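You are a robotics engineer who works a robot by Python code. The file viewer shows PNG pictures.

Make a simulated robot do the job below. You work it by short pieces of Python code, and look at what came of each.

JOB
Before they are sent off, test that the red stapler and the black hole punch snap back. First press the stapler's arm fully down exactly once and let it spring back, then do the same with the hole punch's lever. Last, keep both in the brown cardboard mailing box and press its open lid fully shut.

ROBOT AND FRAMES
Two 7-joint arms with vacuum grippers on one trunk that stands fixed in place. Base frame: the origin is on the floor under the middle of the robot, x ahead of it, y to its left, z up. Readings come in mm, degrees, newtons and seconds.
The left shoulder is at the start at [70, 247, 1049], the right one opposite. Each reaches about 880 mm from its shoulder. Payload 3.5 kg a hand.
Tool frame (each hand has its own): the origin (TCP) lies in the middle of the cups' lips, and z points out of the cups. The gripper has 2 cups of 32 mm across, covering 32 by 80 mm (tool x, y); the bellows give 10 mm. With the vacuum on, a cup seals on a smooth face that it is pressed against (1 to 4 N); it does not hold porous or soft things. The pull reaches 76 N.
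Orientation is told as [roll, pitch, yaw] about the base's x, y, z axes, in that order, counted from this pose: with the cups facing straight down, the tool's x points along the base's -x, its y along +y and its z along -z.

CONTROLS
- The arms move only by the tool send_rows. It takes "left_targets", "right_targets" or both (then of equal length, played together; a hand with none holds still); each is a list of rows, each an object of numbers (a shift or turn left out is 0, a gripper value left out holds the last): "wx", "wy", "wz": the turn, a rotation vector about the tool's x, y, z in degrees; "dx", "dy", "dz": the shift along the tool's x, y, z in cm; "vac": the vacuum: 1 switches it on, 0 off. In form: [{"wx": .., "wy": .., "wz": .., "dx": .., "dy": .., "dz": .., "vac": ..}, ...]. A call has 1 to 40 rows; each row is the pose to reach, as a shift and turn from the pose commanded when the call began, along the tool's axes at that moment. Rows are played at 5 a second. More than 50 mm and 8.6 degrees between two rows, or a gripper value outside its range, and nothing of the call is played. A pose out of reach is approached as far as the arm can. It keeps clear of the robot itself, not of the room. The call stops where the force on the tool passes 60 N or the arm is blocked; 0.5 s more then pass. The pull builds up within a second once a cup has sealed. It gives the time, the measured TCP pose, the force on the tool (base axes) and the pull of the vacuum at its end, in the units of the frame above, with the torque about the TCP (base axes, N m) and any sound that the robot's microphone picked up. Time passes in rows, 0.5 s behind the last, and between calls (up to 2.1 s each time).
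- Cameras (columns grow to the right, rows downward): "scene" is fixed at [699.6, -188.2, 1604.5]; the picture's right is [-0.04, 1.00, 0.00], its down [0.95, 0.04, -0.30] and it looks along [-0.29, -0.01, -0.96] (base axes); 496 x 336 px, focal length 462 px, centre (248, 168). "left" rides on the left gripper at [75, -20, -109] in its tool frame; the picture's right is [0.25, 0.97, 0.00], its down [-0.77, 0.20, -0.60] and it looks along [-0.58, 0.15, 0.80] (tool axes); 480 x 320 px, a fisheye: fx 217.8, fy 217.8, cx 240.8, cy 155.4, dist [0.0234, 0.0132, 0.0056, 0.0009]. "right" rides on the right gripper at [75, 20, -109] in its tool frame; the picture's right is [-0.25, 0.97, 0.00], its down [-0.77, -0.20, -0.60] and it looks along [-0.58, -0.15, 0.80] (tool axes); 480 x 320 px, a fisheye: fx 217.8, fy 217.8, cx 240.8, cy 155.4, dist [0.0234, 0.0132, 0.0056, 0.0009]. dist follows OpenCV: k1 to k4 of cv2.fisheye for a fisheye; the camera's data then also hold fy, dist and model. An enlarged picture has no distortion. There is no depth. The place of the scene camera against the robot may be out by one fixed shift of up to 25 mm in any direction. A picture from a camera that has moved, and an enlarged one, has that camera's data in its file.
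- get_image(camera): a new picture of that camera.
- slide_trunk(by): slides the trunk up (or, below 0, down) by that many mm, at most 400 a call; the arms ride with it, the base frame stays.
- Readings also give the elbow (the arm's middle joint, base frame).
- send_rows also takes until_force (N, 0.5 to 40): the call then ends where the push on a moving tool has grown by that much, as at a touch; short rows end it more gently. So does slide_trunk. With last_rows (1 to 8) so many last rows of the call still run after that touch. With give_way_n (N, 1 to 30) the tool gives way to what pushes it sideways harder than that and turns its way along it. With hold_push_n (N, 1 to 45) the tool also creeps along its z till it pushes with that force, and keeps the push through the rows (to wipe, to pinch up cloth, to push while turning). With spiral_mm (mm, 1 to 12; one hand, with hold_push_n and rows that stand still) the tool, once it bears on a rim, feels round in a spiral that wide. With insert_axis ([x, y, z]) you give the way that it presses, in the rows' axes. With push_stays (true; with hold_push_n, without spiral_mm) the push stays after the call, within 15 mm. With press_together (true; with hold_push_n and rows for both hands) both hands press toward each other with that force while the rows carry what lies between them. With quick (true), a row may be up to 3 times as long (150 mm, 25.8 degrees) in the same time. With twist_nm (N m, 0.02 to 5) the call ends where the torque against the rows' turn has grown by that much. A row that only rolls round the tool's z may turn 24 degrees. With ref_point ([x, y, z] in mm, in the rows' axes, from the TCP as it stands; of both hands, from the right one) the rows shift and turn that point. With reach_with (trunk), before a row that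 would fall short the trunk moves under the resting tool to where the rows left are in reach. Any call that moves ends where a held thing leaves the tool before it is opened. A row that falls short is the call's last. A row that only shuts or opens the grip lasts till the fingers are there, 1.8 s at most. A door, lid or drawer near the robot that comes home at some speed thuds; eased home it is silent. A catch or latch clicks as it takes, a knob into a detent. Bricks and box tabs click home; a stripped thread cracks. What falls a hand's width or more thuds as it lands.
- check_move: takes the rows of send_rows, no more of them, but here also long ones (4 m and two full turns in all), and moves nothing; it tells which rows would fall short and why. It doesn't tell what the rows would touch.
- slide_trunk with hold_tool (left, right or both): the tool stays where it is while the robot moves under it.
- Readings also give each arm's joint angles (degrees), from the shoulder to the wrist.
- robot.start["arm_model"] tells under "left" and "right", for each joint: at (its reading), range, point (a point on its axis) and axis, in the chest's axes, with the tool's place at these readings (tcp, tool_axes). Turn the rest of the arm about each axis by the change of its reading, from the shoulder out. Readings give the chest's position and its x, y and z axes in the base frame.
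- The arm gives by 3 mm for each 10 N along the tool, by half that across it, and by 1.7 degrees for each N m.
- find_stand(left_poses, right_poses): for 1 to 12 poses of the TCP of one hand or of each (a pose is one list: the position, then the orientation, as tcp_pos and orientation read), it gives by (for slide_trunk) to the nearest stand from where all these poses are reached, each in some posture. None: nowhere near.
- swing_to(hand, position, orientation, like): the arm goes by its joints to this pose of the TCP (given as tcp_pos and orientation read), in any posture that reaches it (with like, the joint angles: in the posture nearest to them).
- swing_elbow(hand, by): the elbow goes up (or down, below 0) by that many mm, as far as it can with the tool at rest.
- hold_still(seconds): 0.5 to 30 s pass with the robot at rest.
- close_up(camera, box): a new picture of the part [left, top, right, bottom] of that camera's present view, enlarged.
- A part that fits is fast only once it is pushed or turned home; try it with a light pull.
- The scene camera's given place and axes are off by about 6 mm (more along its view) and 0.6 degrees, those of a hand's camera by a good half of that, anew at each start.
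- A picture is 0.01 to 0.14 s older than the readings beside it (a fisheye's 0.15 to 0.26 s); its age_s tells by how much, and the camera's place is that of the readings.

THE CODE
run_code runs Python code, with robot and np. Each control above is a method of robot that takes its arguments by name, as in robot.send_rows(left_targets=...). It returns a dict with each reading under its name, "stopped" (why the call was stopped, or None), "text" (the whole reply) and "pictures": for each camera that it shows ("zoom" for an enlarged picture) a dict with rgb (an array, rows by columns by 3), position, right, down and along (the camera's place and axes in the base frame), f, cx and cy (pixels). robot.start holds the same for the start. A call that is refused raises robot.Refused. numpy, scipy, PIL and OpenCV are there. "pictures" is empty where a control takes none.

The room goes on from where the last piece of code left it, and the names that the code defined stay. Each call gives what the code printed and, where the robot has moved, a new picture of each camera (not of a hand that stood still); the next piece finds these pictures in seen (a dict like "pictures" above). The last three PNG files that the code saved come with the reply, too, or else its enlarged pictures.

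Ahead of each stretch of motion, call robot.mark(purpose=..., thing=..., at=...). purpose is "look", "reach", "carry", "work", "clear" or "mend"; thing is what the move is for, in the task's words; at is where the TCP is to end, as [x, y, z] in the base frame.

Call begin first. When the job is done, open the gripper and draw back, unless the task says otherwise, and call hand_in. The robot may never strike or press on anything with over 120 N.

Request:
begin()

```text
The code runs in /workdir/runs/start0.
clock: 0.0
left_tcp_pos: [529.5, 18.7, 1078.6]
left_orientation: [0.0, -0.1, -0.1]
left_ft_force: [0.7, 0.1, 0.4]
left_ft_torque: [-0.02, -0.03, -0.01]
left_pull: 0.0
left_joint angles: [152.8, -7.9, 34.7, 82.1, 26.5, -68.9, 9.3]
left_elbow: [254.4, 181.5, 1350.3]
right_tcp_pos: [489.4, -404.8, 1107.3]
right_orientation: [0.0, 0.0, 0.0]
right_ft_force: [-0.2, 0.3, 0.6]
right_ft_torque: [-0.02, 0.02, -0.01]
right_pull: 0.1
right_joint angles: [166.2, 7.8, -15.2, 95.0, 10.6, -69.3, -26.7]
right_elbow: [185.4, -303.3, 1385.8]
trunk travel left (down, up): [-545.0, 295.0]
chest position: [-0.1, 0.2, 1048.5]
chest axes: [[1.0, -0.0002, -0.0001], [0.0002, 1.0, 0.0001], [0.0001, -0.0001, 1.0]]
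at 0 s; pictures: scene, right, left
```

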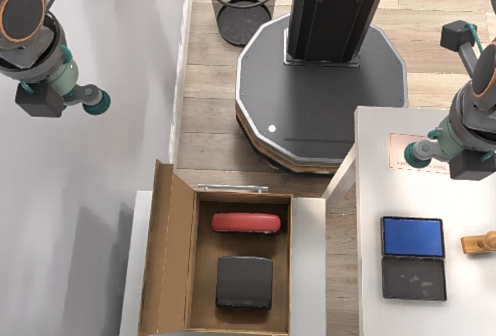

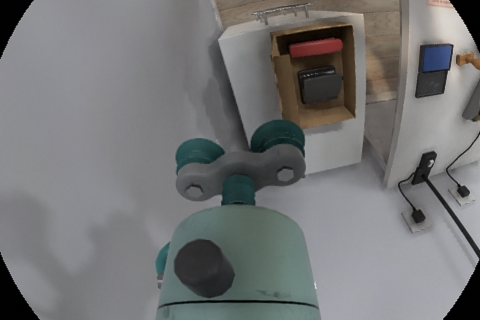

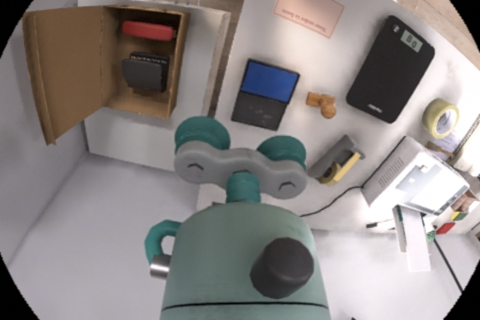

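```python
import json, pickle
from PIL import Image
print(robot.start.keys())
for k,p in robot.start['pictures'].items():
    print(k,{a:b for a,b in p.items() if a!='rgb'})
print(robot.start['arm_model'])
S0=robot.start['pictures']
zs=robot.close_up(camera='scene',box=[120,150,340,336])
print(zs['text'])
zr=robot.close_up(camera='right',box=[250,5,380,140])
zl=robot.close_up(camera='left',box=[15,0,205,150])
for z in (zs,zr,zl):
    print({k:{a:(b if a!='rgb' else b.shape) for a,b in p.items()} for k,p in z['pictures'].items()})
```

```text
dict_keys(['stopped', 'text', 'clock', 'left_tcp_pos', 'left_orientation', 'left_ft_force', 'left_ft_torque', 'left_pull', 'left_joint angles', 'left_elbow', 'right_tcp_pos', 'right_orientation', 'right_ft_force', 'right_ft_torque', 'right_pull', 'right_joint angles', 'right_elbow', 'trunk travel left (down, up)', 'chest position', 'chest axes', 'pictures', 'arm_model'])
scene {'position': array([ 699.6, -188.2, 1604.5]), 'right': array([-0.0378,  0.9993,  0.    ]), 'down': array([ 0.9547,  0.0361, -0.2952]), 'along': array([-0.295 , -0.0112, -0.9554]), 'f': 461.6, 'cx': 248.0, 'cy': 168.0, 'age_s': 0.089}
right {'position': array([ 414.4, -383.9, 1215.6]), 'right': array([2.522e-01, 9.677e-01, 4.000e-04]), 'down': array([ 0.7718, -0.2014,  0.6032]), 'along': array([ 0.5838, -0.1518, -0.7977]), 'f': 217.8, 'cx': 240.8, 'cy': 155.4, 'fy': 217.8, 'dist': array([0.0234, 0.0132, 0.0056, 0.0009]), 'model': 'fisheye', 'age_s': 0.182}
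left {'position': array([ 453.7,   -2.4, 1187.6]), 'right': array([-2.516e-01,  9.678e-01,  9.000e-04]), 'down': array([0.7703, 0.1997, 0.6056]), 'along': array([ 0.586 ,  0.153 , -0.7958]), 'f': 217.8, 'cx': 240.8, 'cy': 155.4, 'fy': 217.8, 'dist': array([0.0234, 0.0132, 0.0056, 0.0009]), 'model': 'fisheye', 'age_s': 0.19}
{'left': {'at': [152.77, -7.94, 34.68, 82.09, 26.52, -68.94, 9.33], 'range': [[-66.0, 170.0], [-23.0, 147.0], [-147.0, 147.0], [2.0, 144.0], [-84.0, 84.0], [-115.0, 115.0], [-172.0, 172.0]], 'point': [[69.9, 174.3, 0.1], [69.9, 246.8, 0.1], [118.4, 232.1, 94.4], [253.3, 180.1, 300.8], [456.6, 30.4, 247.8], [528.2, 18.5, 219.9], [528.2, 18.5, 164.9]], 'axis': [[0.0, -1.0, 0.0001], [-0.8892, 0.0001, 0.4575], [-0.4531, 0.1379, -0.8807], [0.558, 0.8144, -0.1595], [0.3531, -0.0591, 0.9337], [-0.1639, -0.9865, -0.0004], [-0.0015, -0.0002, 1.0]], 'slides': [False, False, False, False, False, False, False], 'tcp': [528.4, 18.6, 29.9], 'tool_axes': [[-1.0, 0.0018, -0.0015], [0.0018, 1.0, 0.0002], [0.0015, 0.0002, -1.0]]}, 'right': {'at': [166.22, 7.85, -15.25, 94.99, 10.65, -69.3, -26.67], 'range': [[-66.0, 170.0], [-23.0, 147.0], [-147.0, 147.0], [2.0, 144.0], [-84.0, 84.0], [-115.0, 115.0], [-172.0, 172.0]], 'point': [[69.9, -174.1, 0.1], [69.9, -246.6, 0.1], [95.1, -261.2, 103.2], [182.9, -303.4, 335.6], [424.4, -371.8, 275.8], [489.3, -404.4, 248.4], [489.3, -404.4, 193.4]], 'axis': [[0.0, -1.0, 0.0001], [0.9713, 0.0, -0.238], [0.2358, -0.1364, 0.9622], [0.2868, 0.9558, 0.0652], [-0.3156, 0.1585, -0.9355], [-0.449, -0.8935, 0.0001], [0.0002, -0.0001, -1.0]], 'slides': [False, False, False, False, False, False, False], 'tcp': [489.3, -404.4, 58.4], 'tool_axes': [[-1.0, 0.0002, -0.0002], [0.0002, 1.0, -0.0001], [0.0002, -0.0001, -1.0]]}}
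1.81 times; it has an f, cx and cy of its own
{'zoom': {'position': array([ 699.6, -188.2, 1604.5]), 'right': array([-0.0378,  0.9993,  0.    ]), 'down': array([ 0.9547,  0.0361, -0.2952]), 'along': array([-0.295 , -0.0112, -0.9554]), 'f': 833.8, 'cx': 280.5, 'cy': 32.5, 'age_s': 0.089, 'rgb': (336, 496, 3)}}
{'zoom': {'position': array([ 414.4, -383.9, 1215.6]), 'right': array([2.522e-01, 9.677e-01, 4.000e-04]), 'down': array([ 0.7718, -0.2014,  0.6032]), 'along': array([ 0.5838, -0.1518, -0.7977]), 'f': 547.9, 'cx': -11.9, 'cy': 518.6, 'age_s': 0.182, 'rgb': (480, 480, 3)}}
{'zoom': {'position': array([ 453.7,   -2.4, 1187.6]), 'right': array([-2.516e-01,  9.678e-01,  9.000e-04]), 'down': array([0.7703, 0.1997, 0.6056]), 'along': array([ 0.586 ,  0.153 , -0.7958]), 'f': 226.5, 'cx': 485.5, 'cy': 485.5, 'age_s': 0.19, 'rgb': (480, 480, 3)}}
at 0 s; pictures: 002_zoom.png, 003_zoom.png, 004_zoom.png
```

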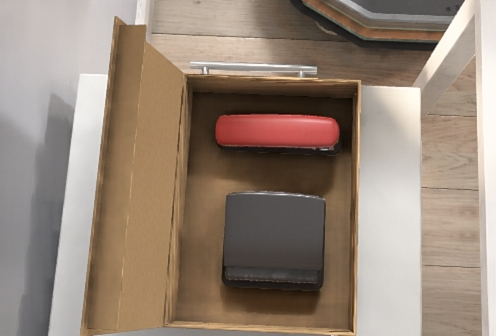

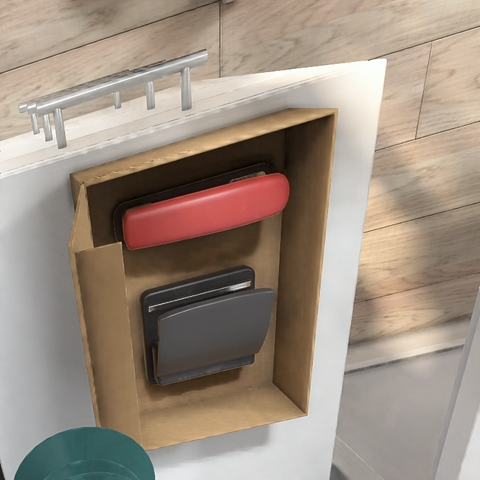

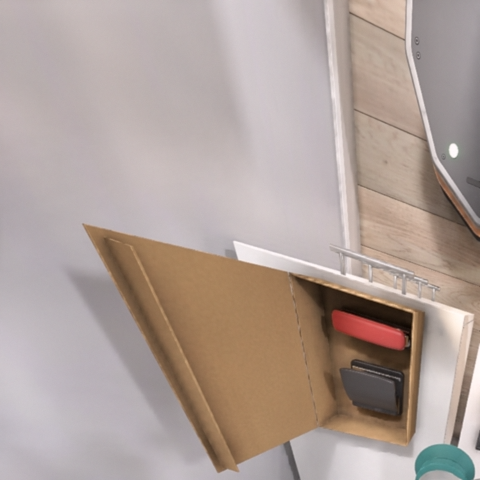

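```python
import cv2
def ray(p,u,v):
    if p.get('model')=='fisheye':
        K=np.array([[p['f'],0,p['cx']],[0,p['fy'],p['cy']],[0,0,1.]])
        x,y=cv2.fisheye.undistortPoints(np.array([[[u,v]]],float),K,np.array(p['dist'],float)).ravel()
    else:
        x=(u-p['cx'])/p['f'];y=(v-p['cy'])/p['f']
    d=x*np.array(p['right'])+y*np.array(p['down'])+np.array(p['along'])
    return np.array(p['position'],float),d/np.linalg.norm(d)
def proj(p,X):
    X=np.array(X,float)-p['position']
    c=np.array([X@p['right'],X@p['down'],X@p['along']])
    if p.get('model')=='fisheye':
        r=np.hypot(c[0],c[1]);t=np.arctan2(r,c[2]);k=p['dist']
        td=t*(1+k[0]*t**2+k[1]*t**4+k[2]*t**6+k[3]*t**8)
        return np.array([p['cx']+p['f']*td*c[0]/r,p['cy']+p['fy']*td*c[1]/r])
    return np.array([p['cx']+p['f']*c[0]/c[2],p['cy']+p['f']*c[1]/c[2]])
def tri(*obs):
    A=np.zeros((3,3));b=np.zeros(3)
    for p,u,v in obs:
        o,d=ray(p,u,v);M=np.eye(3)-np.outer(d,d);A+=M;b+=M@o
    X=np.linalg.solve(A,b)
    res=[]
    for p,u,v in obs:
        o,d=ray(p,u,v);res.append(np.linalg.norm(np.cross(X-o,d)))
    return X.round(1),np.round(res,1)
def onz(p,u,v,z):
    o,d=ray(p,u,v);return (o+d*(z-o[2])/d[2]).round(1)
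def zoom(cam,box):
    return robot.close_up(camera=cam,box=box)['pictures']['zoom']
def save(p,name,s=2,gamma=1.0):
    im=p['rgb']
    if gamma!=1: im=(255*(im/255.)**gamma).astype(np.uint8)
    Image.fromarray(im).resize((im.shape[1]*s,im.shape[0]*s),Image.BICUBIC).save(name)
ZS=zs['pictures']['zoom'];ZR=zr['pictures']['zoom'];ZL=zl['pictures']['zoom']
ZL2=zoom('left',[95,0,200,125])
save(ZS,'a.png',2,0.7);save(ZR,'b.png',2,.7);save(ZL2,'c.png',2,.7)
```

```text
at 0 s; pictures: a.png, b.png, c.png
```

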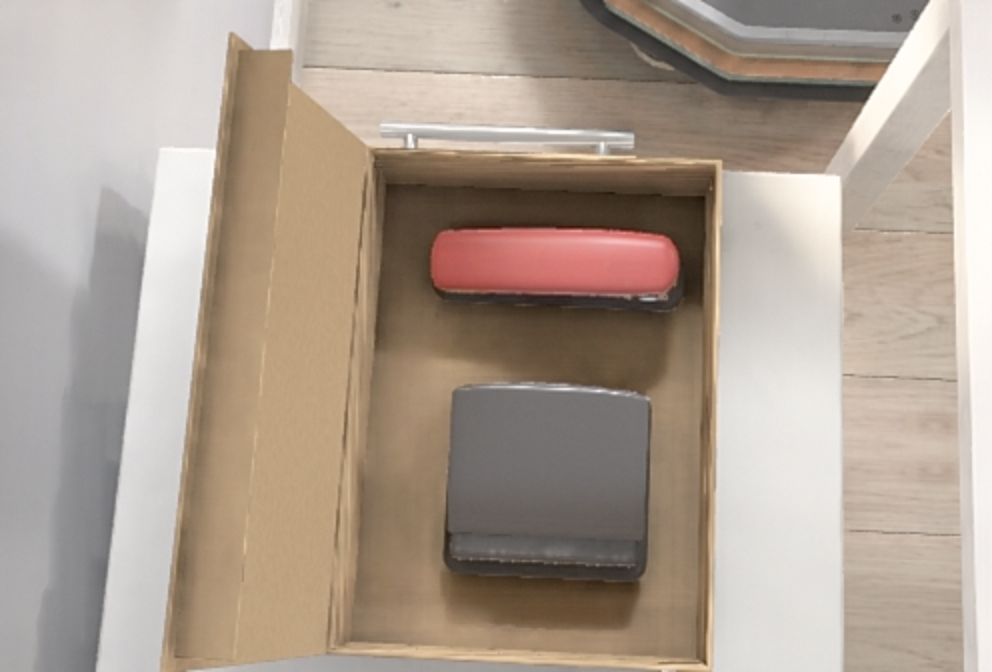

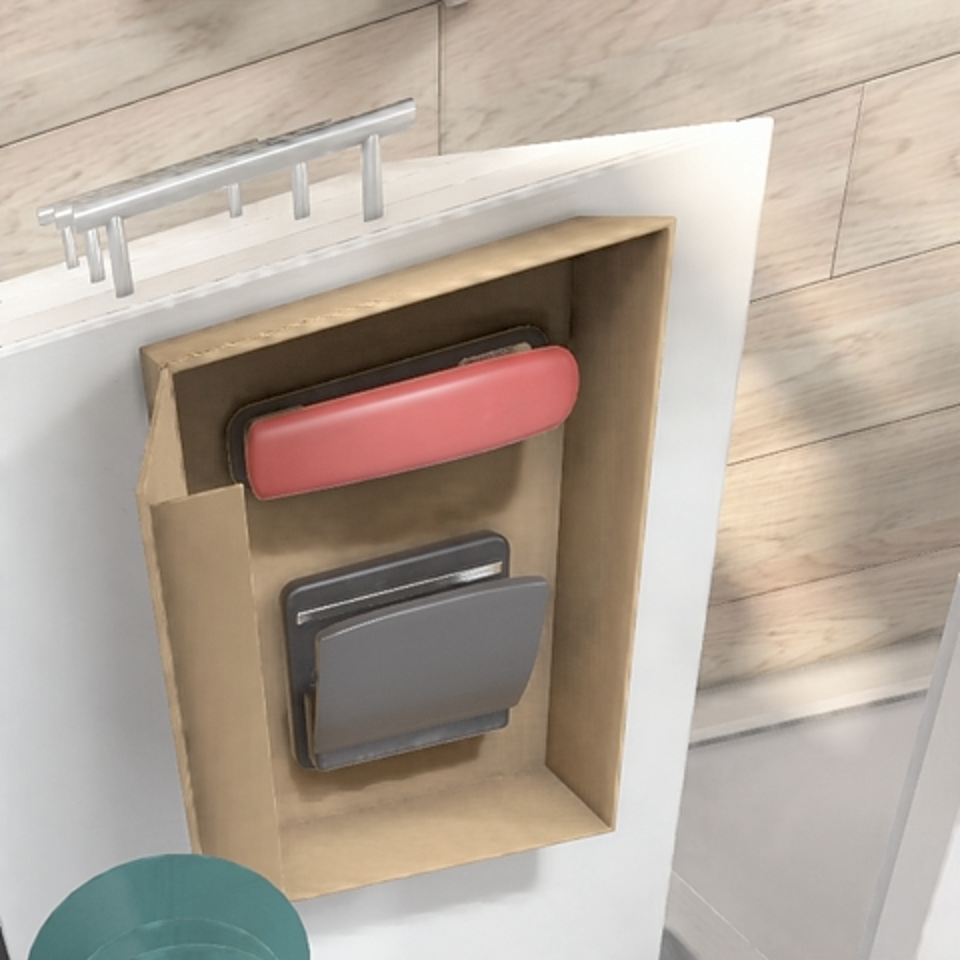

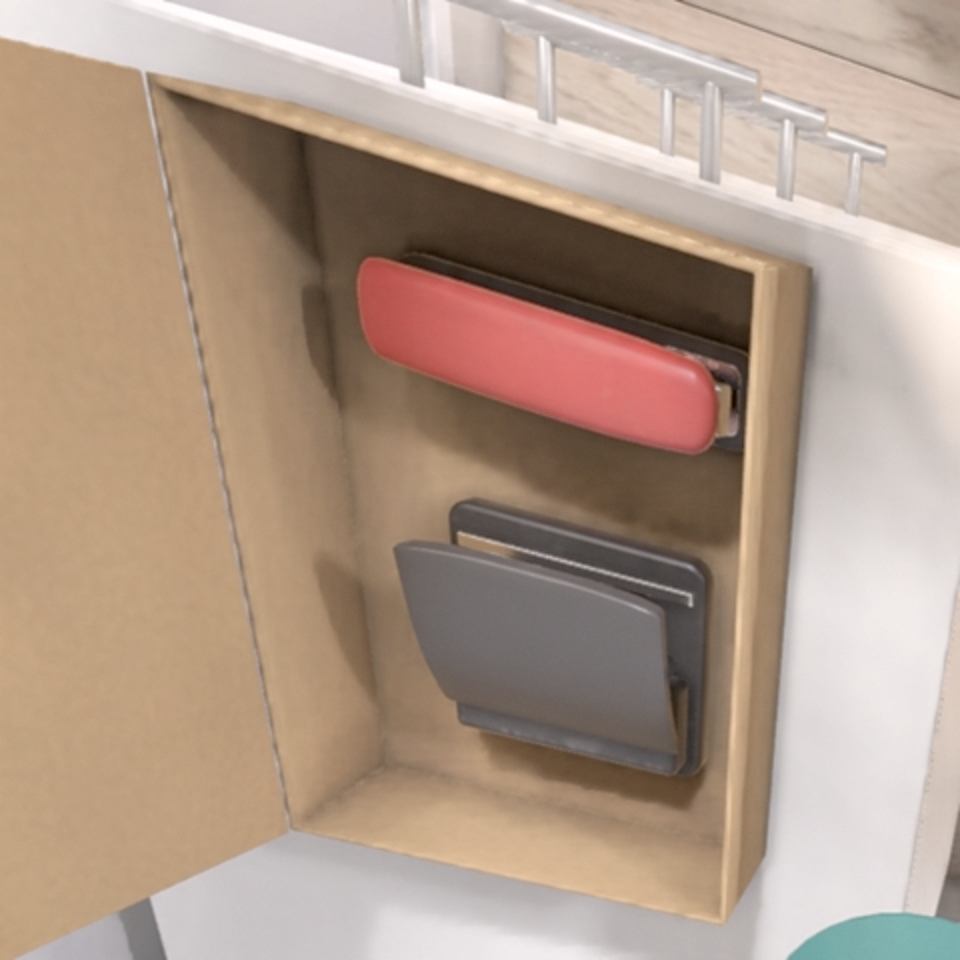

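```python
def o2(p,u,v,s=2): return (p,(u+.5)/s-.5,(v+.5)/s-.5)
pts={
'rimNL':[o2(ZS,722,161),o2(ZR,675,217),o2(ZL2,765,263)],
'rimFL':[o2(ZS,714,672),o2(ZR,614,831),o2(ZL2,725,922)],
'rimNR':[o2(ZS,373,149),o2(ZR,165,365),o2(ZL2,147,72)],
'rimFR':[o2(ZS,332,652),o2(ZL2,290,828)],
'lidN':[o2(ZS,232,33),o2(ZR,138,490),(ZL,83,224)],
'lidF':[o2(ZS,163,672),(ZL,218,472)],
'flapN':[o2(ZS,292,51),o2(ZR,243,485),(ZL,106,238)],
'flapNroot':[o2(ZS,240,50),o2(ZR,153,504)],
'floorNL':[o2(ZS,705,197),o2(ZR,571,260)],
'floorNR':[o2(ZS,385,183),o2(ZL2,302,133)],
'cabNL':[o2(ZS,840,176),o2(ZR,773,118),(ZL,473,314)],
'botNL':[o2(ZR,580,216),o2(ZL2,812,267)],
'levNL':[o2(ZS,650,397),o2(ZR,547,579),o2(ZL2,663,610)],
'levNR':[o2(ZS,453,390),o2(ZR,318,636),o2(ZL2,396,546)],
'levFL':[o2(ZS,643,540),o2(ZR,516,706),o2(ZL2,676,755)],
'levFR':[o2(ZS,447,532),o2(ZR,315,755),o2(ZL2,448,697)],
'stapTip':[o2(ZS,680,264),o2(ZR,578,380),o2(ZL2,714,408)],
'stapBackN':[o2(ZS,438,231),o2(ZR,250,422),o2(ZL2,367,259)],
'stapBackF':[o2(ZS,436,290),o2(ZR,258,498),o2(ZL2,375,352)],
}
for k,o in pts.items():
    print(k,*tri(*o),'| hands only',*(tri(*o[1:]) if len(o)==3 else ''))
```

```text
rimNL [ 479.2 -117.6  695.4] [13.  10.2  3.2] | hands only [ 483.4 -122.7  685.8] [1.6 1.6]
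rimFL [ 745.5 -118.8  695.6] [11.2  9.   2.5] | hands only [ 752.7 -123.6  687. ] [0.9 0.9]
rimNR [ 479.  -313.   700.6] [12.2 10.4  2.7] | hands only [ 482.8 -321.6  689.4] [0.7 0.7]
rimFR [ 736.6 -303.9  716.9] [2.3 2.3] | hands only
lidN [ 478.6 -350.2  899.3] [9.1 8.2 3. ] | hands only [ 482.8 -357.   892.5] [0.7 0.7]
lidF [ 739.9 -344.7  902.9] [0.2 0.2] | hands only
flapN [ 484.5 -324.1  906.5] [9.5 8.  2.3] | hands only [ 486.5 -331.4  903.1] [0.5 0.5]
flapNroot [ 483.  -347.1  896.3] [8.1 8.1] | hands only
floorNL [ 487.6 -122.1  624.3] [15.9 15.9] | hands only
floorNR [ 484.8 -297.5  652.8] [3.9 3.9] | hands only
cabNL [462.1 -29.1 589.6] [11.2 12.6  2.2] | hands only [467.5 -28.4 573.6] [5.7 5.7]
botNL [ 483.8 -123.2  603.4] [1.1 1.1] | hands only
levNL [ 608.4 -154.2  686. ] [11.9 10.1  2.3] | hands only [ 614.8 -159.5  675.2] [1.3 1.3]
levNR [ 608.4 -259.6  688.9] [10.3  9.   3. ] | hands only [ 614.9 -266.   677.8] [0.2 0.2]
levFL [ 681.7 -155.2  658.4] [11.7  9.6  2.8] | hands only [ 688.9 -160.6  647.7] [0.3 0.3]
levFR [ 680.9 -259.8  659.5] [9.2 8.7 1.2] | hands only [ 688.1 -265.6  648.8] [1.2 1.2]
stapTip [ 532.2 -139.3  671.1] [12.8 10.1  3.1] | hands only [ 536.5 -145.   661.8] [1.6 1.6]
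stapBackN [ 516.3 -275.3  656.6] [10.9  9.3  3.7] | hands only [ 521.6 -281.9  643.7] [0. 0.]
stapBackF [ 548.5 -275.2  656.4] [10.5  9.1  2. ] | hands only [ 553.1 -282.   646. ] [0.9 0.9]
at 0 s; pictures: none, as the robot has not moved
```

```python
G1=zoom('scene',[0,0,140,130]);G2=zoom('scene',[380,10,496,190])
ZL3=zoom('left',[10,0,130,200])
save(G1,'a.png',2,.8);save(G2,'b.png',2,.8)
save(S0['right'],'c.png',3,.9)
from scipy.optimize import least_squares
from scipy.spatial.transform import Rotation as Rot
def adj(p,t,w):
    q=dict(p);R=Rot.from_rotvec(np.radians(w))
    q['position']=np.array(p['position'])+t
    for k in('right','down','along'): q[k]=R.apply(np.array(p[k]))
    return q
def camid(p):
    return 0 if p['position'][2]>1500 else (1 if p['position'][1]<-200 else 2)
keys=[k for k in pts if k not in('cabNL',)]
X0=np.array([tri(*pts[k])[0] for k in keys])
def res(x):
    c=x[:18].reshape(3,6);X=x[18:].reshape(-1,3);r=[]
    for k,P in zip(keys,X):
        for p,u,v in pts[k]:
            i=camid(p);q=adj(p,c[i,:3],c[i,3:])
            o,d=ray(q,u,v);r+=list(np.cross(P-o,d)/0.8)
    r+=list(c[0,:3]/15)+list(c[0,3:]/.5)+list(c[1:,:3].ravel()/2.5)+list(c[1:,3:].ravel()/.25)
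    return r
sol=least_squares(res,np.r_[np.zeros(18),X0.ravel()])
C=sol.x[:18].reshape(3,6);print(C.round(2))
for k,P in zip(keys,sol.x[18:].reshape(-1,3)):print(k,P.round(1))
SC=adj(S0['scene'],C[0,:3],C[0,3:])
print('wall',onz(SC,181,100,0),onz(SC,190,10,0),onz(SC,175,160,0))
print('cab',onz(SC,137,191,603),onz(SC,120,335,603),onz(SC,325,198,603))
```

```text
[[-13.46  -9.66 -15.76  -0.25  -1.22   0.44]
 [ -0.48   1.85   2.2    0.14   0.22   0.17]
 [  0.85  -1.58  -1.77   0.05   0.08  -0.21]]
rimNL [ 481.  -122.3  692.9]
rimFL [ 745.4 -123.   695.7]
rimNR [ 481.3 -317.7  692.7]
rimFR [ 743.8 -316.5  699.8]
lidN [ 480.7 -354.1  894.8]
lidF [ 743.1 -354.3  895.5]
flapN [ 486.4 -327.9  903.1]
flapNroot [ 486.5 -350.7  892.9]
floorNL [ 491.3 -130.4  630.7]
floorNR [ 487.4 -316.   616.6]
botNL [ 481.3 -122.2  611.4]
levNL [ 610.  -158.4  683.6]
levNR [ 610.8 -263.5  684.2]
levFL [ 683.  -159.2  656.3]
levFR [ 683.3 -263.6  655.2]
stapTip [ 534.  -143.7  668. ]
stapBackN [ 518.9 -279.7  649.2]
stapBackF [ 551.2 -279.6  649.6]
wall [ -20.9 -489.2    0. ] [-409.5 -486.5    0. ] [ 214.  -490.7    0. ]
cab [ 467.7 -456.6  603. ] [ 765.7 -457.7  603. ] [465.2 -45.1 603. ]
at 0 s; pictures: a.png, b.png, c.png
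```

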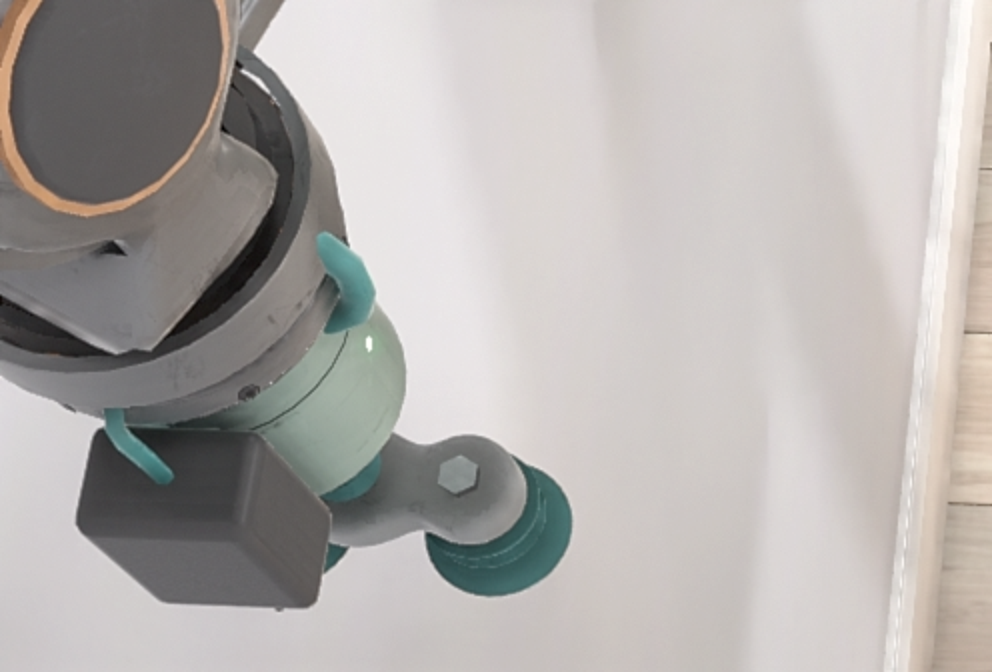

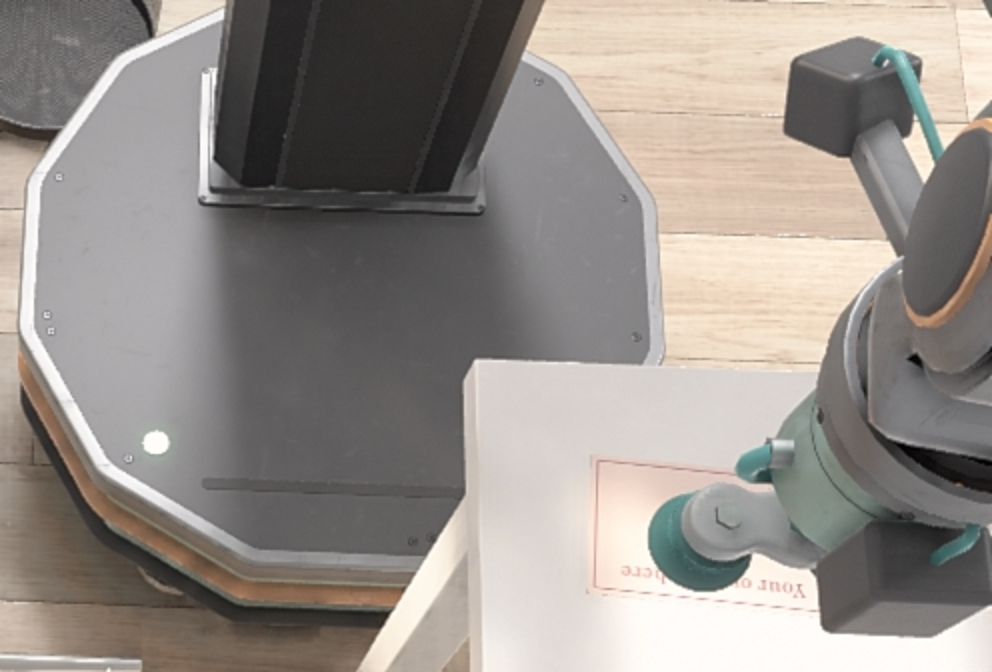

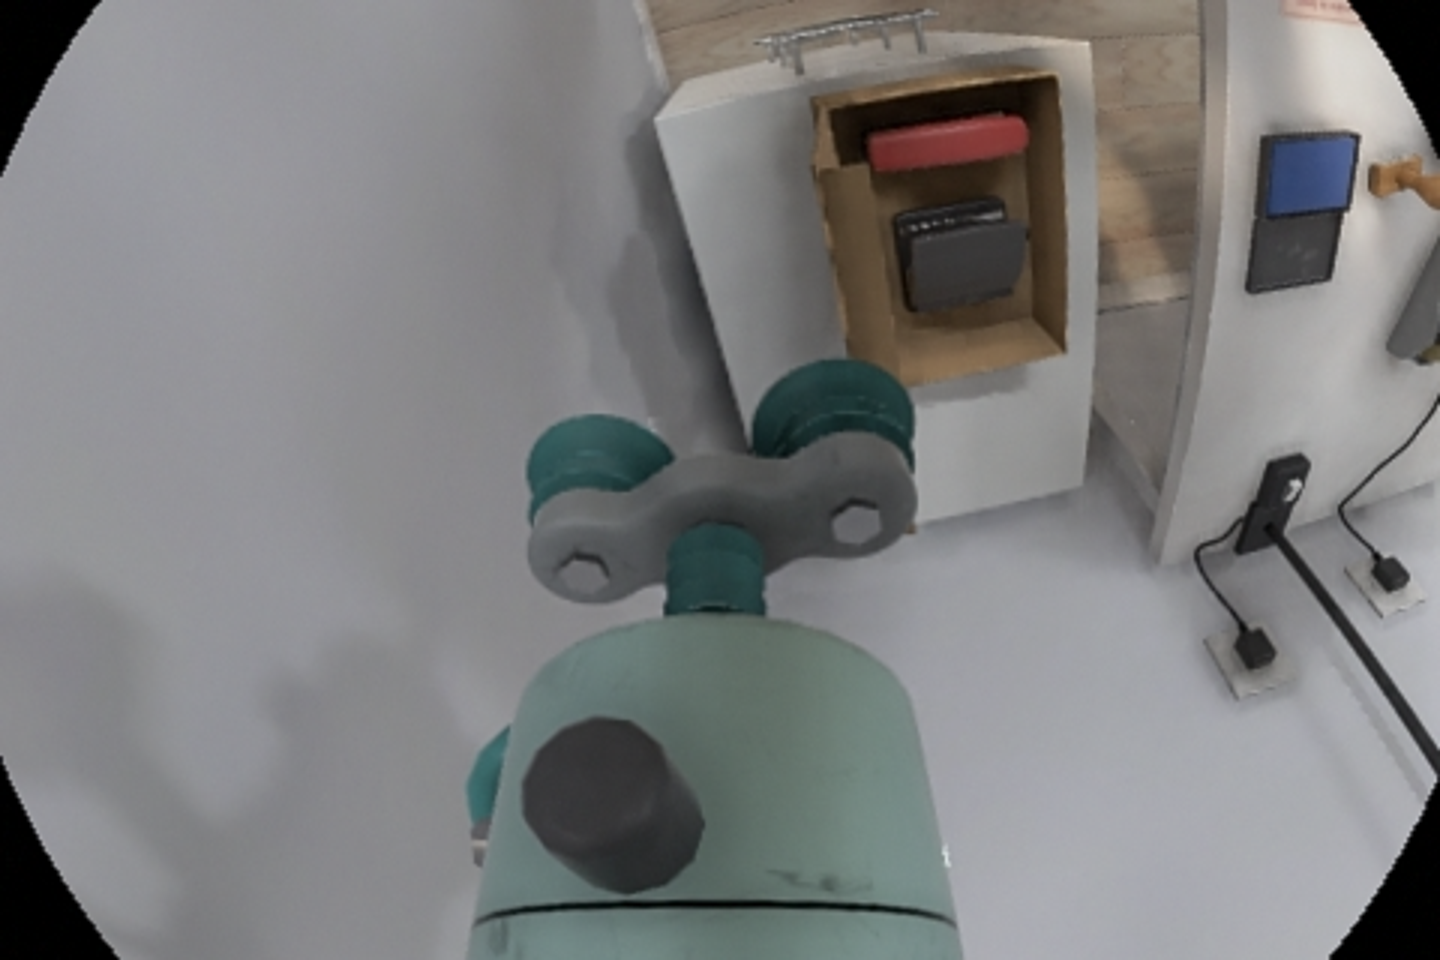

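```python
from scipy.interpolate import CubicSpline, PchipInterpolator
from scipy.spatial.transform import Slerp
R0=Rot.from_matrix(np.diag([-1.,1,-1]))
def ori(rpy): return Rot.from_euler('xyz',rpy,degrees=True)*R0
def rpy(R): return (R*R0.inv()).as_euler('xyz',degrees=True)
cmd={h:(np.array(robot.start[h+'_tcp_pos'],float),ori(robot.start[h+'_orientation'])) for h in('left','right')}
def rows_from(h,poses,**kw):
    p0,Rc=cmd[h];out=[]
    for p,R in poses:
        d=Rc.inv().apply(np.array(p)-p0)/10;w=(Rc.inv()*R).as_rotvec(degrees=True)
        out.append(dict(dx=float(d[0]),dy=float(d[1]),dz=float(d[2]),wx=float(w[0]),wy=float(w[1]),wz=float(w[2]),**kw))
    return out
def bez(P,t):
    P=[np.array(p,float) for p in P]
    while len(P)>1:P=[(1-t)*a+t*b for a,b in zip(P[:-1],P[1:])]
    return P[0]
def path(h,ctrl,R1=None,step=40,n=None):
    p0,Rc=cmd[h];R1=Rc if R1 is None else R1
    T=np.linspace(0,1,400);Q=np.array([bez([p0]+list(ctrl),t) for t in T])
    s=np.r_[0,np.cumsum(np.linalg.norm(np.diff(Q,axis=0),axis=1))]
    ang=np.degrees((Rc.inv()*R1).magnitude())
    n=n or int(max(3,np.ceil(1.5*s[-1]/step),np.ceil(1.5*ang/7.5)))
    u=np.arange(1,n+1)/n;u=3*u**2-2*u**3
    sl=Slerp([0,1],Rot.concatenate([Rc,R1]))
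    return [(np.array([np.interp(x*s[-1],s,Q[:,i]) for i in range(3)]),sl(min(x,1))) for x in u]
def show(r,h):
    print('t',r['clock'],'stopped:',r['stopped'],'pos',r[h+'_tcp_pos'],'ori',r[h+'_orientation'],'F',r[h+'_ft_force'],'T',r[h+'_ft_torque'],'elbow',r[h+'_elbow'])
def go(h,poses,**kw):
    global last
    r=robot.send_rows(**{h+'_targets':rows_from(h,poses)},**kw);last=r
    if r['stopped'] is None: cmd[h]=(np.array(poses[-1][0],float),poses[-1][1])
    else: cmd[h]=(np.array(r[h+'_tcp_pos'],float),ori(r[h+'_orientation']))
    show(r,h);return r
RS=ori([-6,0,0])
P1=path('left',[[533,-170,930],[535,-184,735]],RS)
print(len(P1))
print(robot.check_move(left_targets=rows_from('left',P1+[([535,-184,625],RS),([535,-184,710],RS),([620,-211,710],R0),([615,-211,620],R0),([615,-211,760],R0),([560,0,1000],R0)]))['text'])
print('desk',tri((SC,356,107),(S0['left'],243,0)), onz(SC,356,107,750),onz(SC,361,335,750))
print('pad',tri((S0['right'],421,45),(S0['left'],248,59)))
```

```text
16
left hand would fall short: row 10, 11, 12, 13, 14, 15, 16, 17, 18, 19, 20, 21, 22 (row 10: the arm would meet the robot's body; short by 12.0 mm and 0.0 degrees; another posture of the arm reaches the last pose; with reach_with the robot looks for a place from which the rows are in reach)
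desk (array([426.2, -30. , 968. ]), array([31.2, 31.2])) [313.   -7.1 750. ] [735.   -6.5 750. ]
pad (array([538.3,  34.8, 755.2]), array([0.9, 0.9]))
at 0 s; pictures: scene
```

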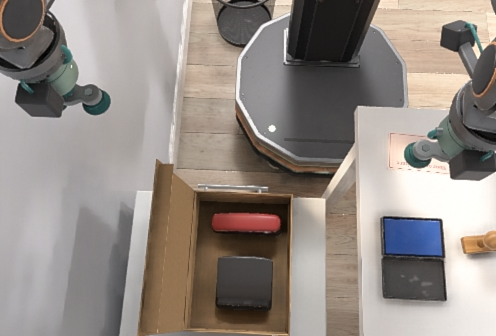

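```python
P1=path('right',[[520,-200,1080],[535,-184,930],[535,-184,735]],RS)
print(len(P1)); print(np.array([p for p,_ in P1]).round())
print(robot.check_move(right_targets=rows_from('right',P1+[([535,-184,625],RS),([535,-184,710],RS),([620,-211,710],R0),([615,-211,620],R0),([615,-211,760],R0),([610,-240,950],R0),([610,-390,950],R0),([610,-400,870],R0)]))['text'])
print(robot.find_stand(left_poses=[[535,-184,625,-6,0,0],[615,-211,620,0,0,0]]))
print(robot.find_stand(right_poses=[[535,-184,625,-6,0,0],[615,-211,620,0,0,0],[610,-385,870,0,0,90],[610,-145,690,0,0,90]]))
```

```text
19
[[ 490. -401. 1107.]
 [ 492. -390. 1105.]
 [ 494. -373. 1102.]
 [ 498. -351. 1096.]
 [ 502. -324. 1087.]
 [ 507. -296. 1073.]
 [ 512. -268. 1053.]
 [ 518. -243. 1026.]
 [ 522. -223.  994.]
 [ 526. -208.  959.]
 [ 529. -198.  922.]
 [ 532. -191.  886.]
 [ 533. -188.  851.]
 [ 534. -186.  819.]
 [ 535. -185.  791.]
 [ 535. -184.  768.]
 [ 535. -184.  750.]
 [ 535. -184.  739.]
 [ 535. -184.  735.]]
every row is in reach
{'stopped': None, 'text': 'by: None', 'by': None, 'pictures': {}}
{'stopped': None, 'text': 'by: -100.0', 'by': -100.0, 'pictures': {}}
at 0 s; pictures: scene
```

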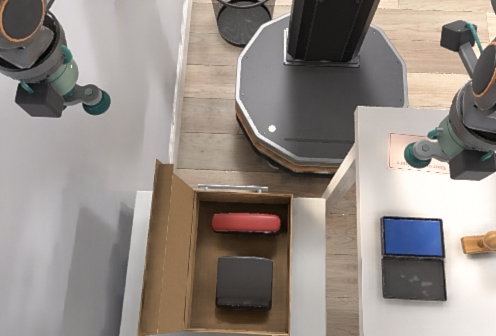

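```python
robot.mark(purpose='reach',thing='red stapler',at=[535,-184,735])
r=go('right',P1)
print(r['text'])
```

```text
t 4.3 stopped: None pos [534.6, -182.9, 733.2] ori [-6.0, 0.1, 0.1] F [-0.5, -0.5, 0.1] T [-0.05, 0.0, -0.01] elbow [386.9, -202.7, 1218.4]
clock: 4.3
left_tcp_pos: [529.7, 18.7, 1078.5]
left_orientation: [0.0, -0.1, -0.1]
left_ft_force: [0.0, 0.8, 0.2]
left_ft_torque: [-0.01, 0.0, 0.0]
left_pull: 0.1
left_joint angles: [152.7, -8.0, 34.7, 82.0, 26.5, -69.0, 9.3]
left_elbow: [252.7, 180.6, 1348.5]
right_tcp_pos: [534.6, -182.9, 733.2]
right_orientation: [-6.0, 0.1, 0.1]
right_ft_force: [-0.5, -0.5, 0.1]
right_ft_torque: [-0.05, 0.0, -0.01]
right_pull: 0.0
right_joint angles: [123.2, -6.0, 10.4, 100.7, 12.2, -23.1, 5.7]
right_elbow: [386.9, -202.7, 1218.4]
right joints allow a turn about the tool's z of: [190.0, -110.0]
trunk travel left (down, up): [-545.0, 295.0]
chest position: [-0.2, 0.3, 1048.5]
chest axes: [[1.0, 0.0, -0.0001], [0.0, 1.0, 0.0], [0.0001, 0.0, 1.0]]
at 4 s; pictures: scene, right
```

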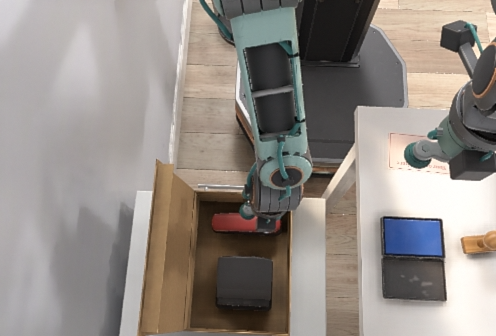

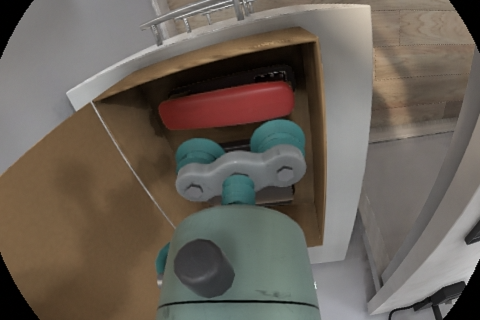

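```python
H1=seen['right']
R1=zoom('right',[140,20,330,170]);L1=zoom('left',[115,5,195,100])
save(R1,'a.png',2,.7);save(L1,'b.png',2,.7);save(H1,'c.png',3,.7)
```

```text
at 4 s; pictures: a.png, b.png, c.png
```

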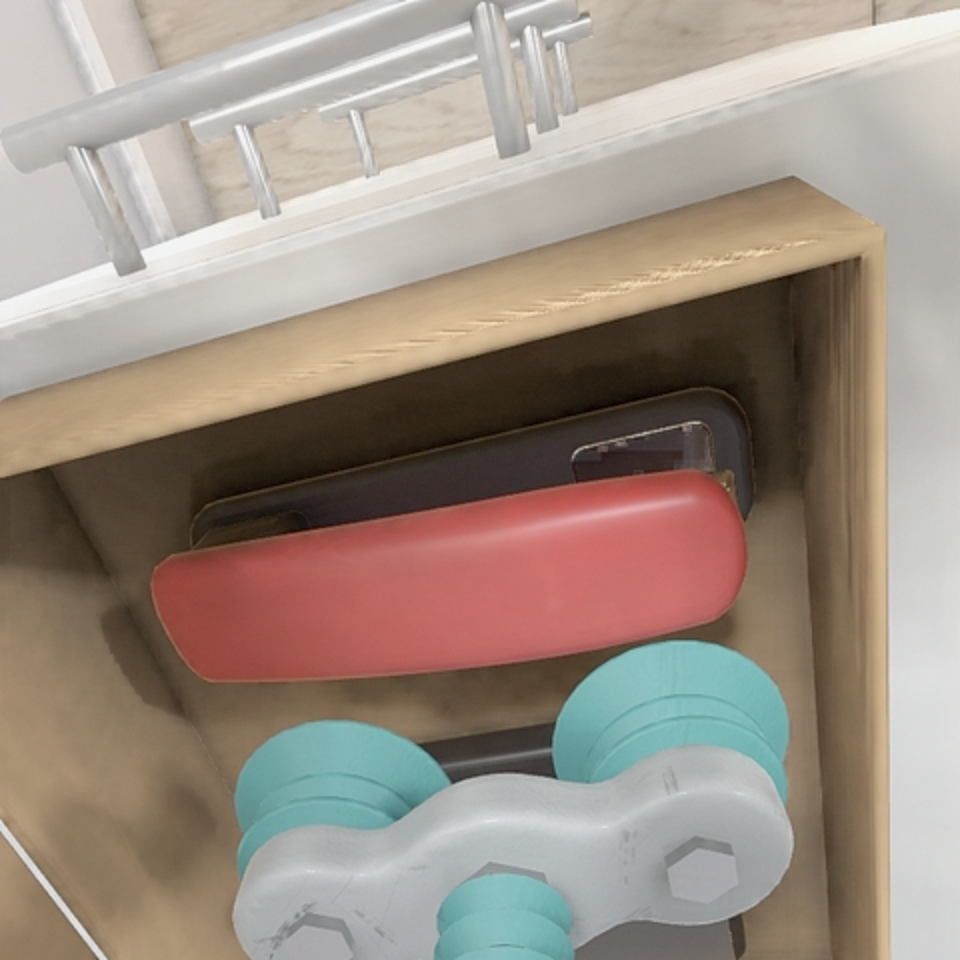

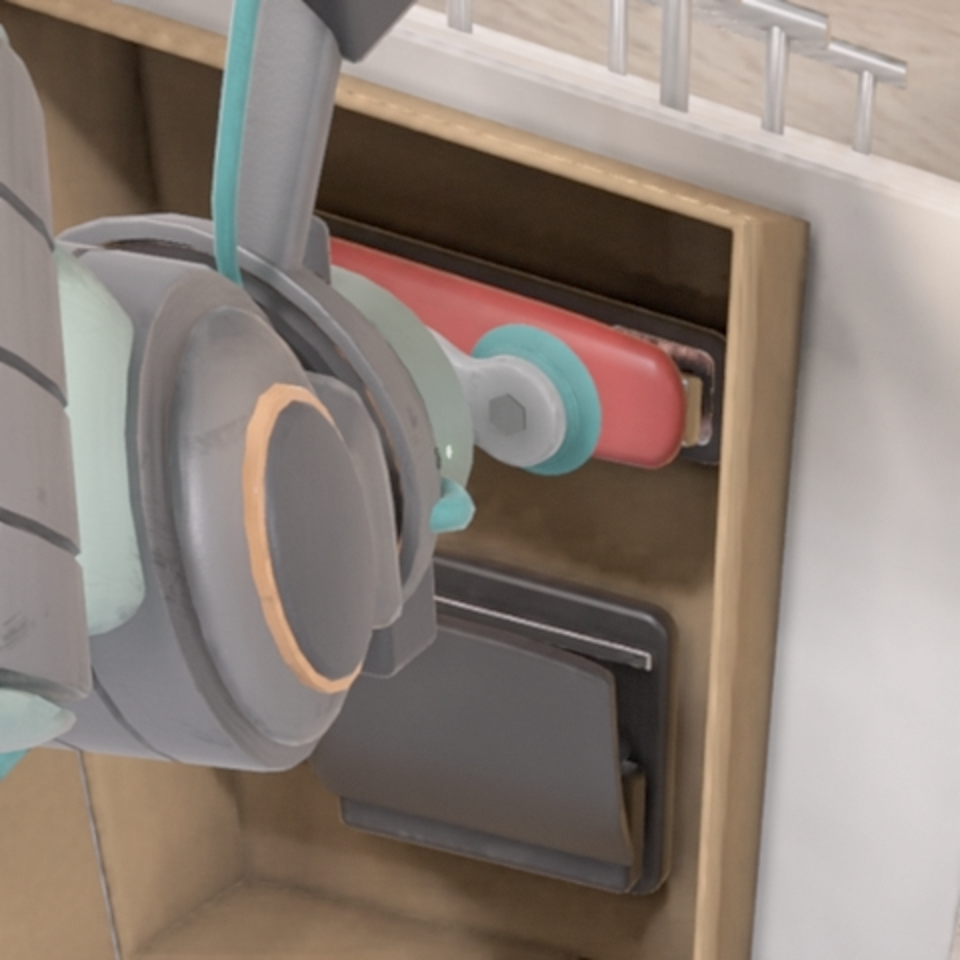

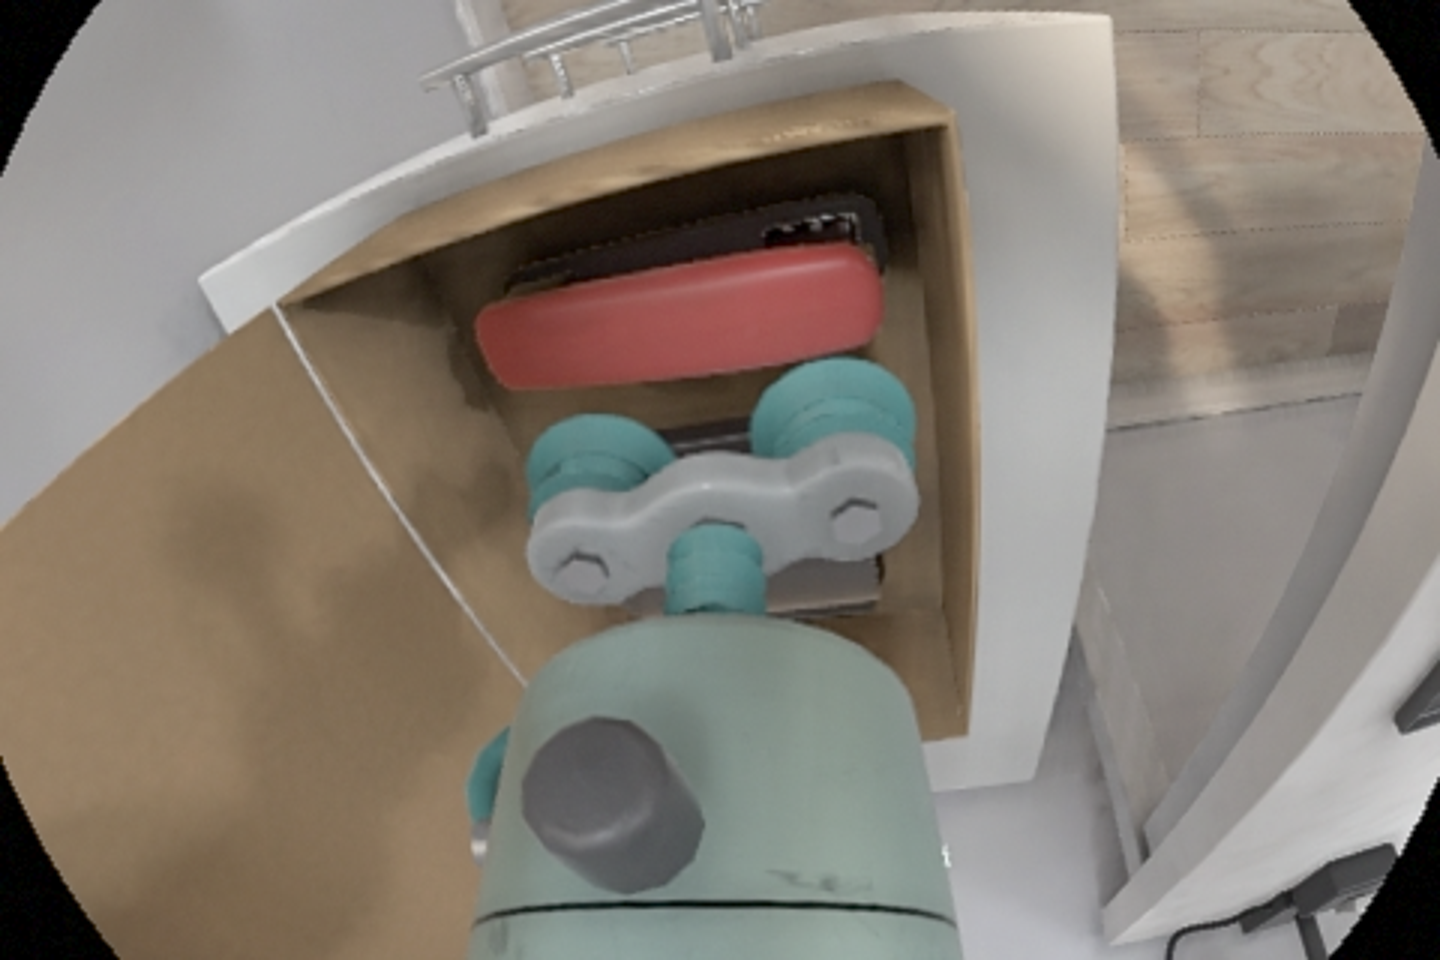

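```python
def camid(p):
    if p['position'][2]>1500: return 0
    return 2 if np.linalg.norm(np.array(p['position'])-S0['left']['position'])<10 else 1
def adjc(p,c):
    q=dict(p);M=np.array([p['right'],p['down'],p['along']]).T
    q['position']=np.array(p['position'])+M@c[:3]
    M2=M@Rot.from_rotvec(np.radians(c[3:])).as_matrix()
    q['right'],q['down'],q['along']=M2.T
    return q
pts['rimNL']+=[o2(R1,884,228)]
pts['rimFL']+=[o2(H1,967,735,3)]
pts['rimNR']+=[o2(H1,277,303,3)]
pts['botNL']+=[o2(R1,794,177)]
pts['floorNR']+=[o2(R1,48,468)] if False else []
pts['stapTip']+=[o2(R1,745,545)]
pts['stapBackN']+=[o2(R1,158,564)]
pts['stapBackF']+=[o2(R1,207,680)]
pts['anvilN']=[o2(R1,708,423),o2(L1,712,352),o2(ZR,528,343)]
pts['cabNL']=[o2(ZS,840,176),o2(ZR,773,118),o2(H1,1111,16,3)]
for k in('floorNL','floorNR'):pts.pop(k,None)
def cupc(pos,o,s): return np.array(pos)+ori(o).apply([0,24*s,0])
known=[(o2(L1,534,399),cupc([534.6,-182.9,733.2],[-6,.1,.1],1)),
 (o2(G1,499,523),cupc([489.4,-404.8,1107.3],[0,0,0],1)),
 (o2(G2,699,540),cupc([529.5,18.7,1078.6],[0,-.1,-.1],-1))]
def bundle():
    global C,PT
    keys=list(pts);X0=np.array([tri(*pts[k])[0] for k in keys])
    def res(x):
        c=x[:18].reshape(3,6);X=x[18:].reshape(-1,3);r=[]
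        for k,P in zip(keys,X):
            for p,u,v in pts[k]:
                o,d=ray(adjc(p,c[camid(p)]),u,v);r+=list(np.cross(P-o,d)/0.8)
        for (p,u,v),P in known:
            o,d=ray(adjc(p,c[camid(p)]),u,v);r+=list(np.cross(P-o,d)/1.2)
        r+=list(c[0,:3]/15)+list(c[0,3:]/.5)+list(c[1:,:3].ravel()/2.5)+list(c[1:,3:].ravel()/.25)
        return r
    sol=least_squares(res,np.r_[np.zeros(18),X0.ravel()],loss='soft_l1')
    C=sol.x[:18].reshape(3,6);print(C.round(2),sol.cost)
    PT=dict(zip(keys,sol.x[18:].reshape(-1,3)))
    for k in keys:print(k,PT[k].round(1),tri(*[(A(p),u,v) for p,u,v in pts[k]])[1])
def A(p): return adjc(p,C[camid(p)])
bundle()
```

```text
[[-6.2  13.91  7.24 -0.12 -0.39  0.02]
 [ 1.06  0.11  1.22  0.02  0.27  0.04]
 [ 0.91  0.57  4.8  -0.16  0.04  0.13]] 31.449557947453957
rimNL [ 485.6 -118.9  685.1] [0.3 0.4 0.2 0.1]
rimFL [ 754.4 -120.1  686.5] [0.2 0.8 0.4 0.4]
rimNR [ 485.6 -317.5  686.6] [2.3 1.5 0.5 0.6]
rimFR [ 751.9 -316.2  692. ] [0.7 0.7]
lidN [ 485.4 -354.5  888.2] [0.1 0.1 0.1]
lidF [ 753.7 -355.7  888.5] [0.2 0.2]
flapN [ 489.7 -328.1  897.8] [4.3 1.7 3.2]
flapNroot [ 491.4 -350.9  883.2] [0.4 0.4]
cabNL [471.1 -40.2 600.6] [0.2 0.3 0.2]
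botNL [ 486.2 -119.4  602.3] [0.3 0.5 0.3]
levNL [ 616.4 -155.7  675.3] [0.5 0.7 0.4]
levNR [ 616.9 -262.3  676.3] [0.7 0.7 1.1]
levFL [ 690.4 -156.7  648.1] [0.2 0.3 0.5]
levFR [ 690.3 -262.1  647.5] [1.4 1.  1. ]
stapTip [ 539.4 -140.7  660.4] [0.9 0.3 0.9 0.4]
stapBackN [ 523.9 -278.2  640.9] [1.9 0.6 1.5 1.1]
stapBackF [ 556.1 -278.3  643. ] [0.7 0.4 0.3 0.5]
anvilN [ 528.1 -144.   613.9] [0.7 0.6 0.4]
at 4 s; pictures: none, as the robot has not moved
```

```python
robot.mark(purpose='reach',thing='red stapler',at=[539.5,-181,667])
r=go('right',path('right',[[539.8,-182,705],[539.8,-182,677]]))
def line(h,d,n):
    p0,Rc=cmd[h];return [(p0+np.array(d,float)*(i+1)/n,Rc) for i in range(n)]
robot.mark(purpose='work',thing="red stapler's arm",at=[539.5,-181,642])
r=go('right',line('right',[0,0,-25],5))
print(r['text'])
R2=zoom('right',[150,70,330,220]);save(R2,'a.png',2,.7)
```

```text
t 5.3 stopped: None pos [540.7, -181.7, 676.4] ori [-6.0, 0.2, 0.1] F [0.0, 0.1, 0.4] T [0.0, 0.01, 0.0] elbow [406.0, -199.6, 1167.1]
t 6.8 stopped: None pos [539.7, -181.1, 651.9] ori [-6.0, 0.1, 0.1] F [1.0, 0.0, 4.0] T [0.0, 0.03, -0.03] elbow [410.8, -197.3, 1147.8]
clock: 6.8
left_tcp_pos: [529.4, 18.8, 1078.5]
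left_orientation: [0.0, -0.1, -0.1]
left_ft_force: [-0.2, -0.7, -0.1]
left_ft_torque: [-0.03, -0.02, 0.01]
left_pull: 0.0
left_joint angles: [152.7, -8.0, 34.7, 82.0, 26.5, -68.9, 9.3]
left_elbow: [252.7, 180.6, 1348.5]
right_tcp_pos: [539.7, -181.1, 651.9]
right_orientation: [-6.0, 0.1, 0.1]
right_ft_force: [1.0, 0.0, 4.0]
right_ft_torque: [0.0, 0.03, -0.03]
right_pull: 0.1
right_joint angles: [111.0, -7.1, 8.8, 92.9, 12.1, -18.7, 5.8]
right_elbow: [410.8, -197.3, 1147.8]
right joints allow a turn about the tool's z of: [190.0, -110.0]
trunk travel left (down, up): [-545.0, 295.0]
chest position: [-0.4, 0.4, 1048.5]
chest axes: [[1.0, 0.0, 0.0001], [0.0, 1.0, -0.0001], [-0.0001, 0.0001, 1.0]]
at 7 s; pictures: scene, right, a.png
```

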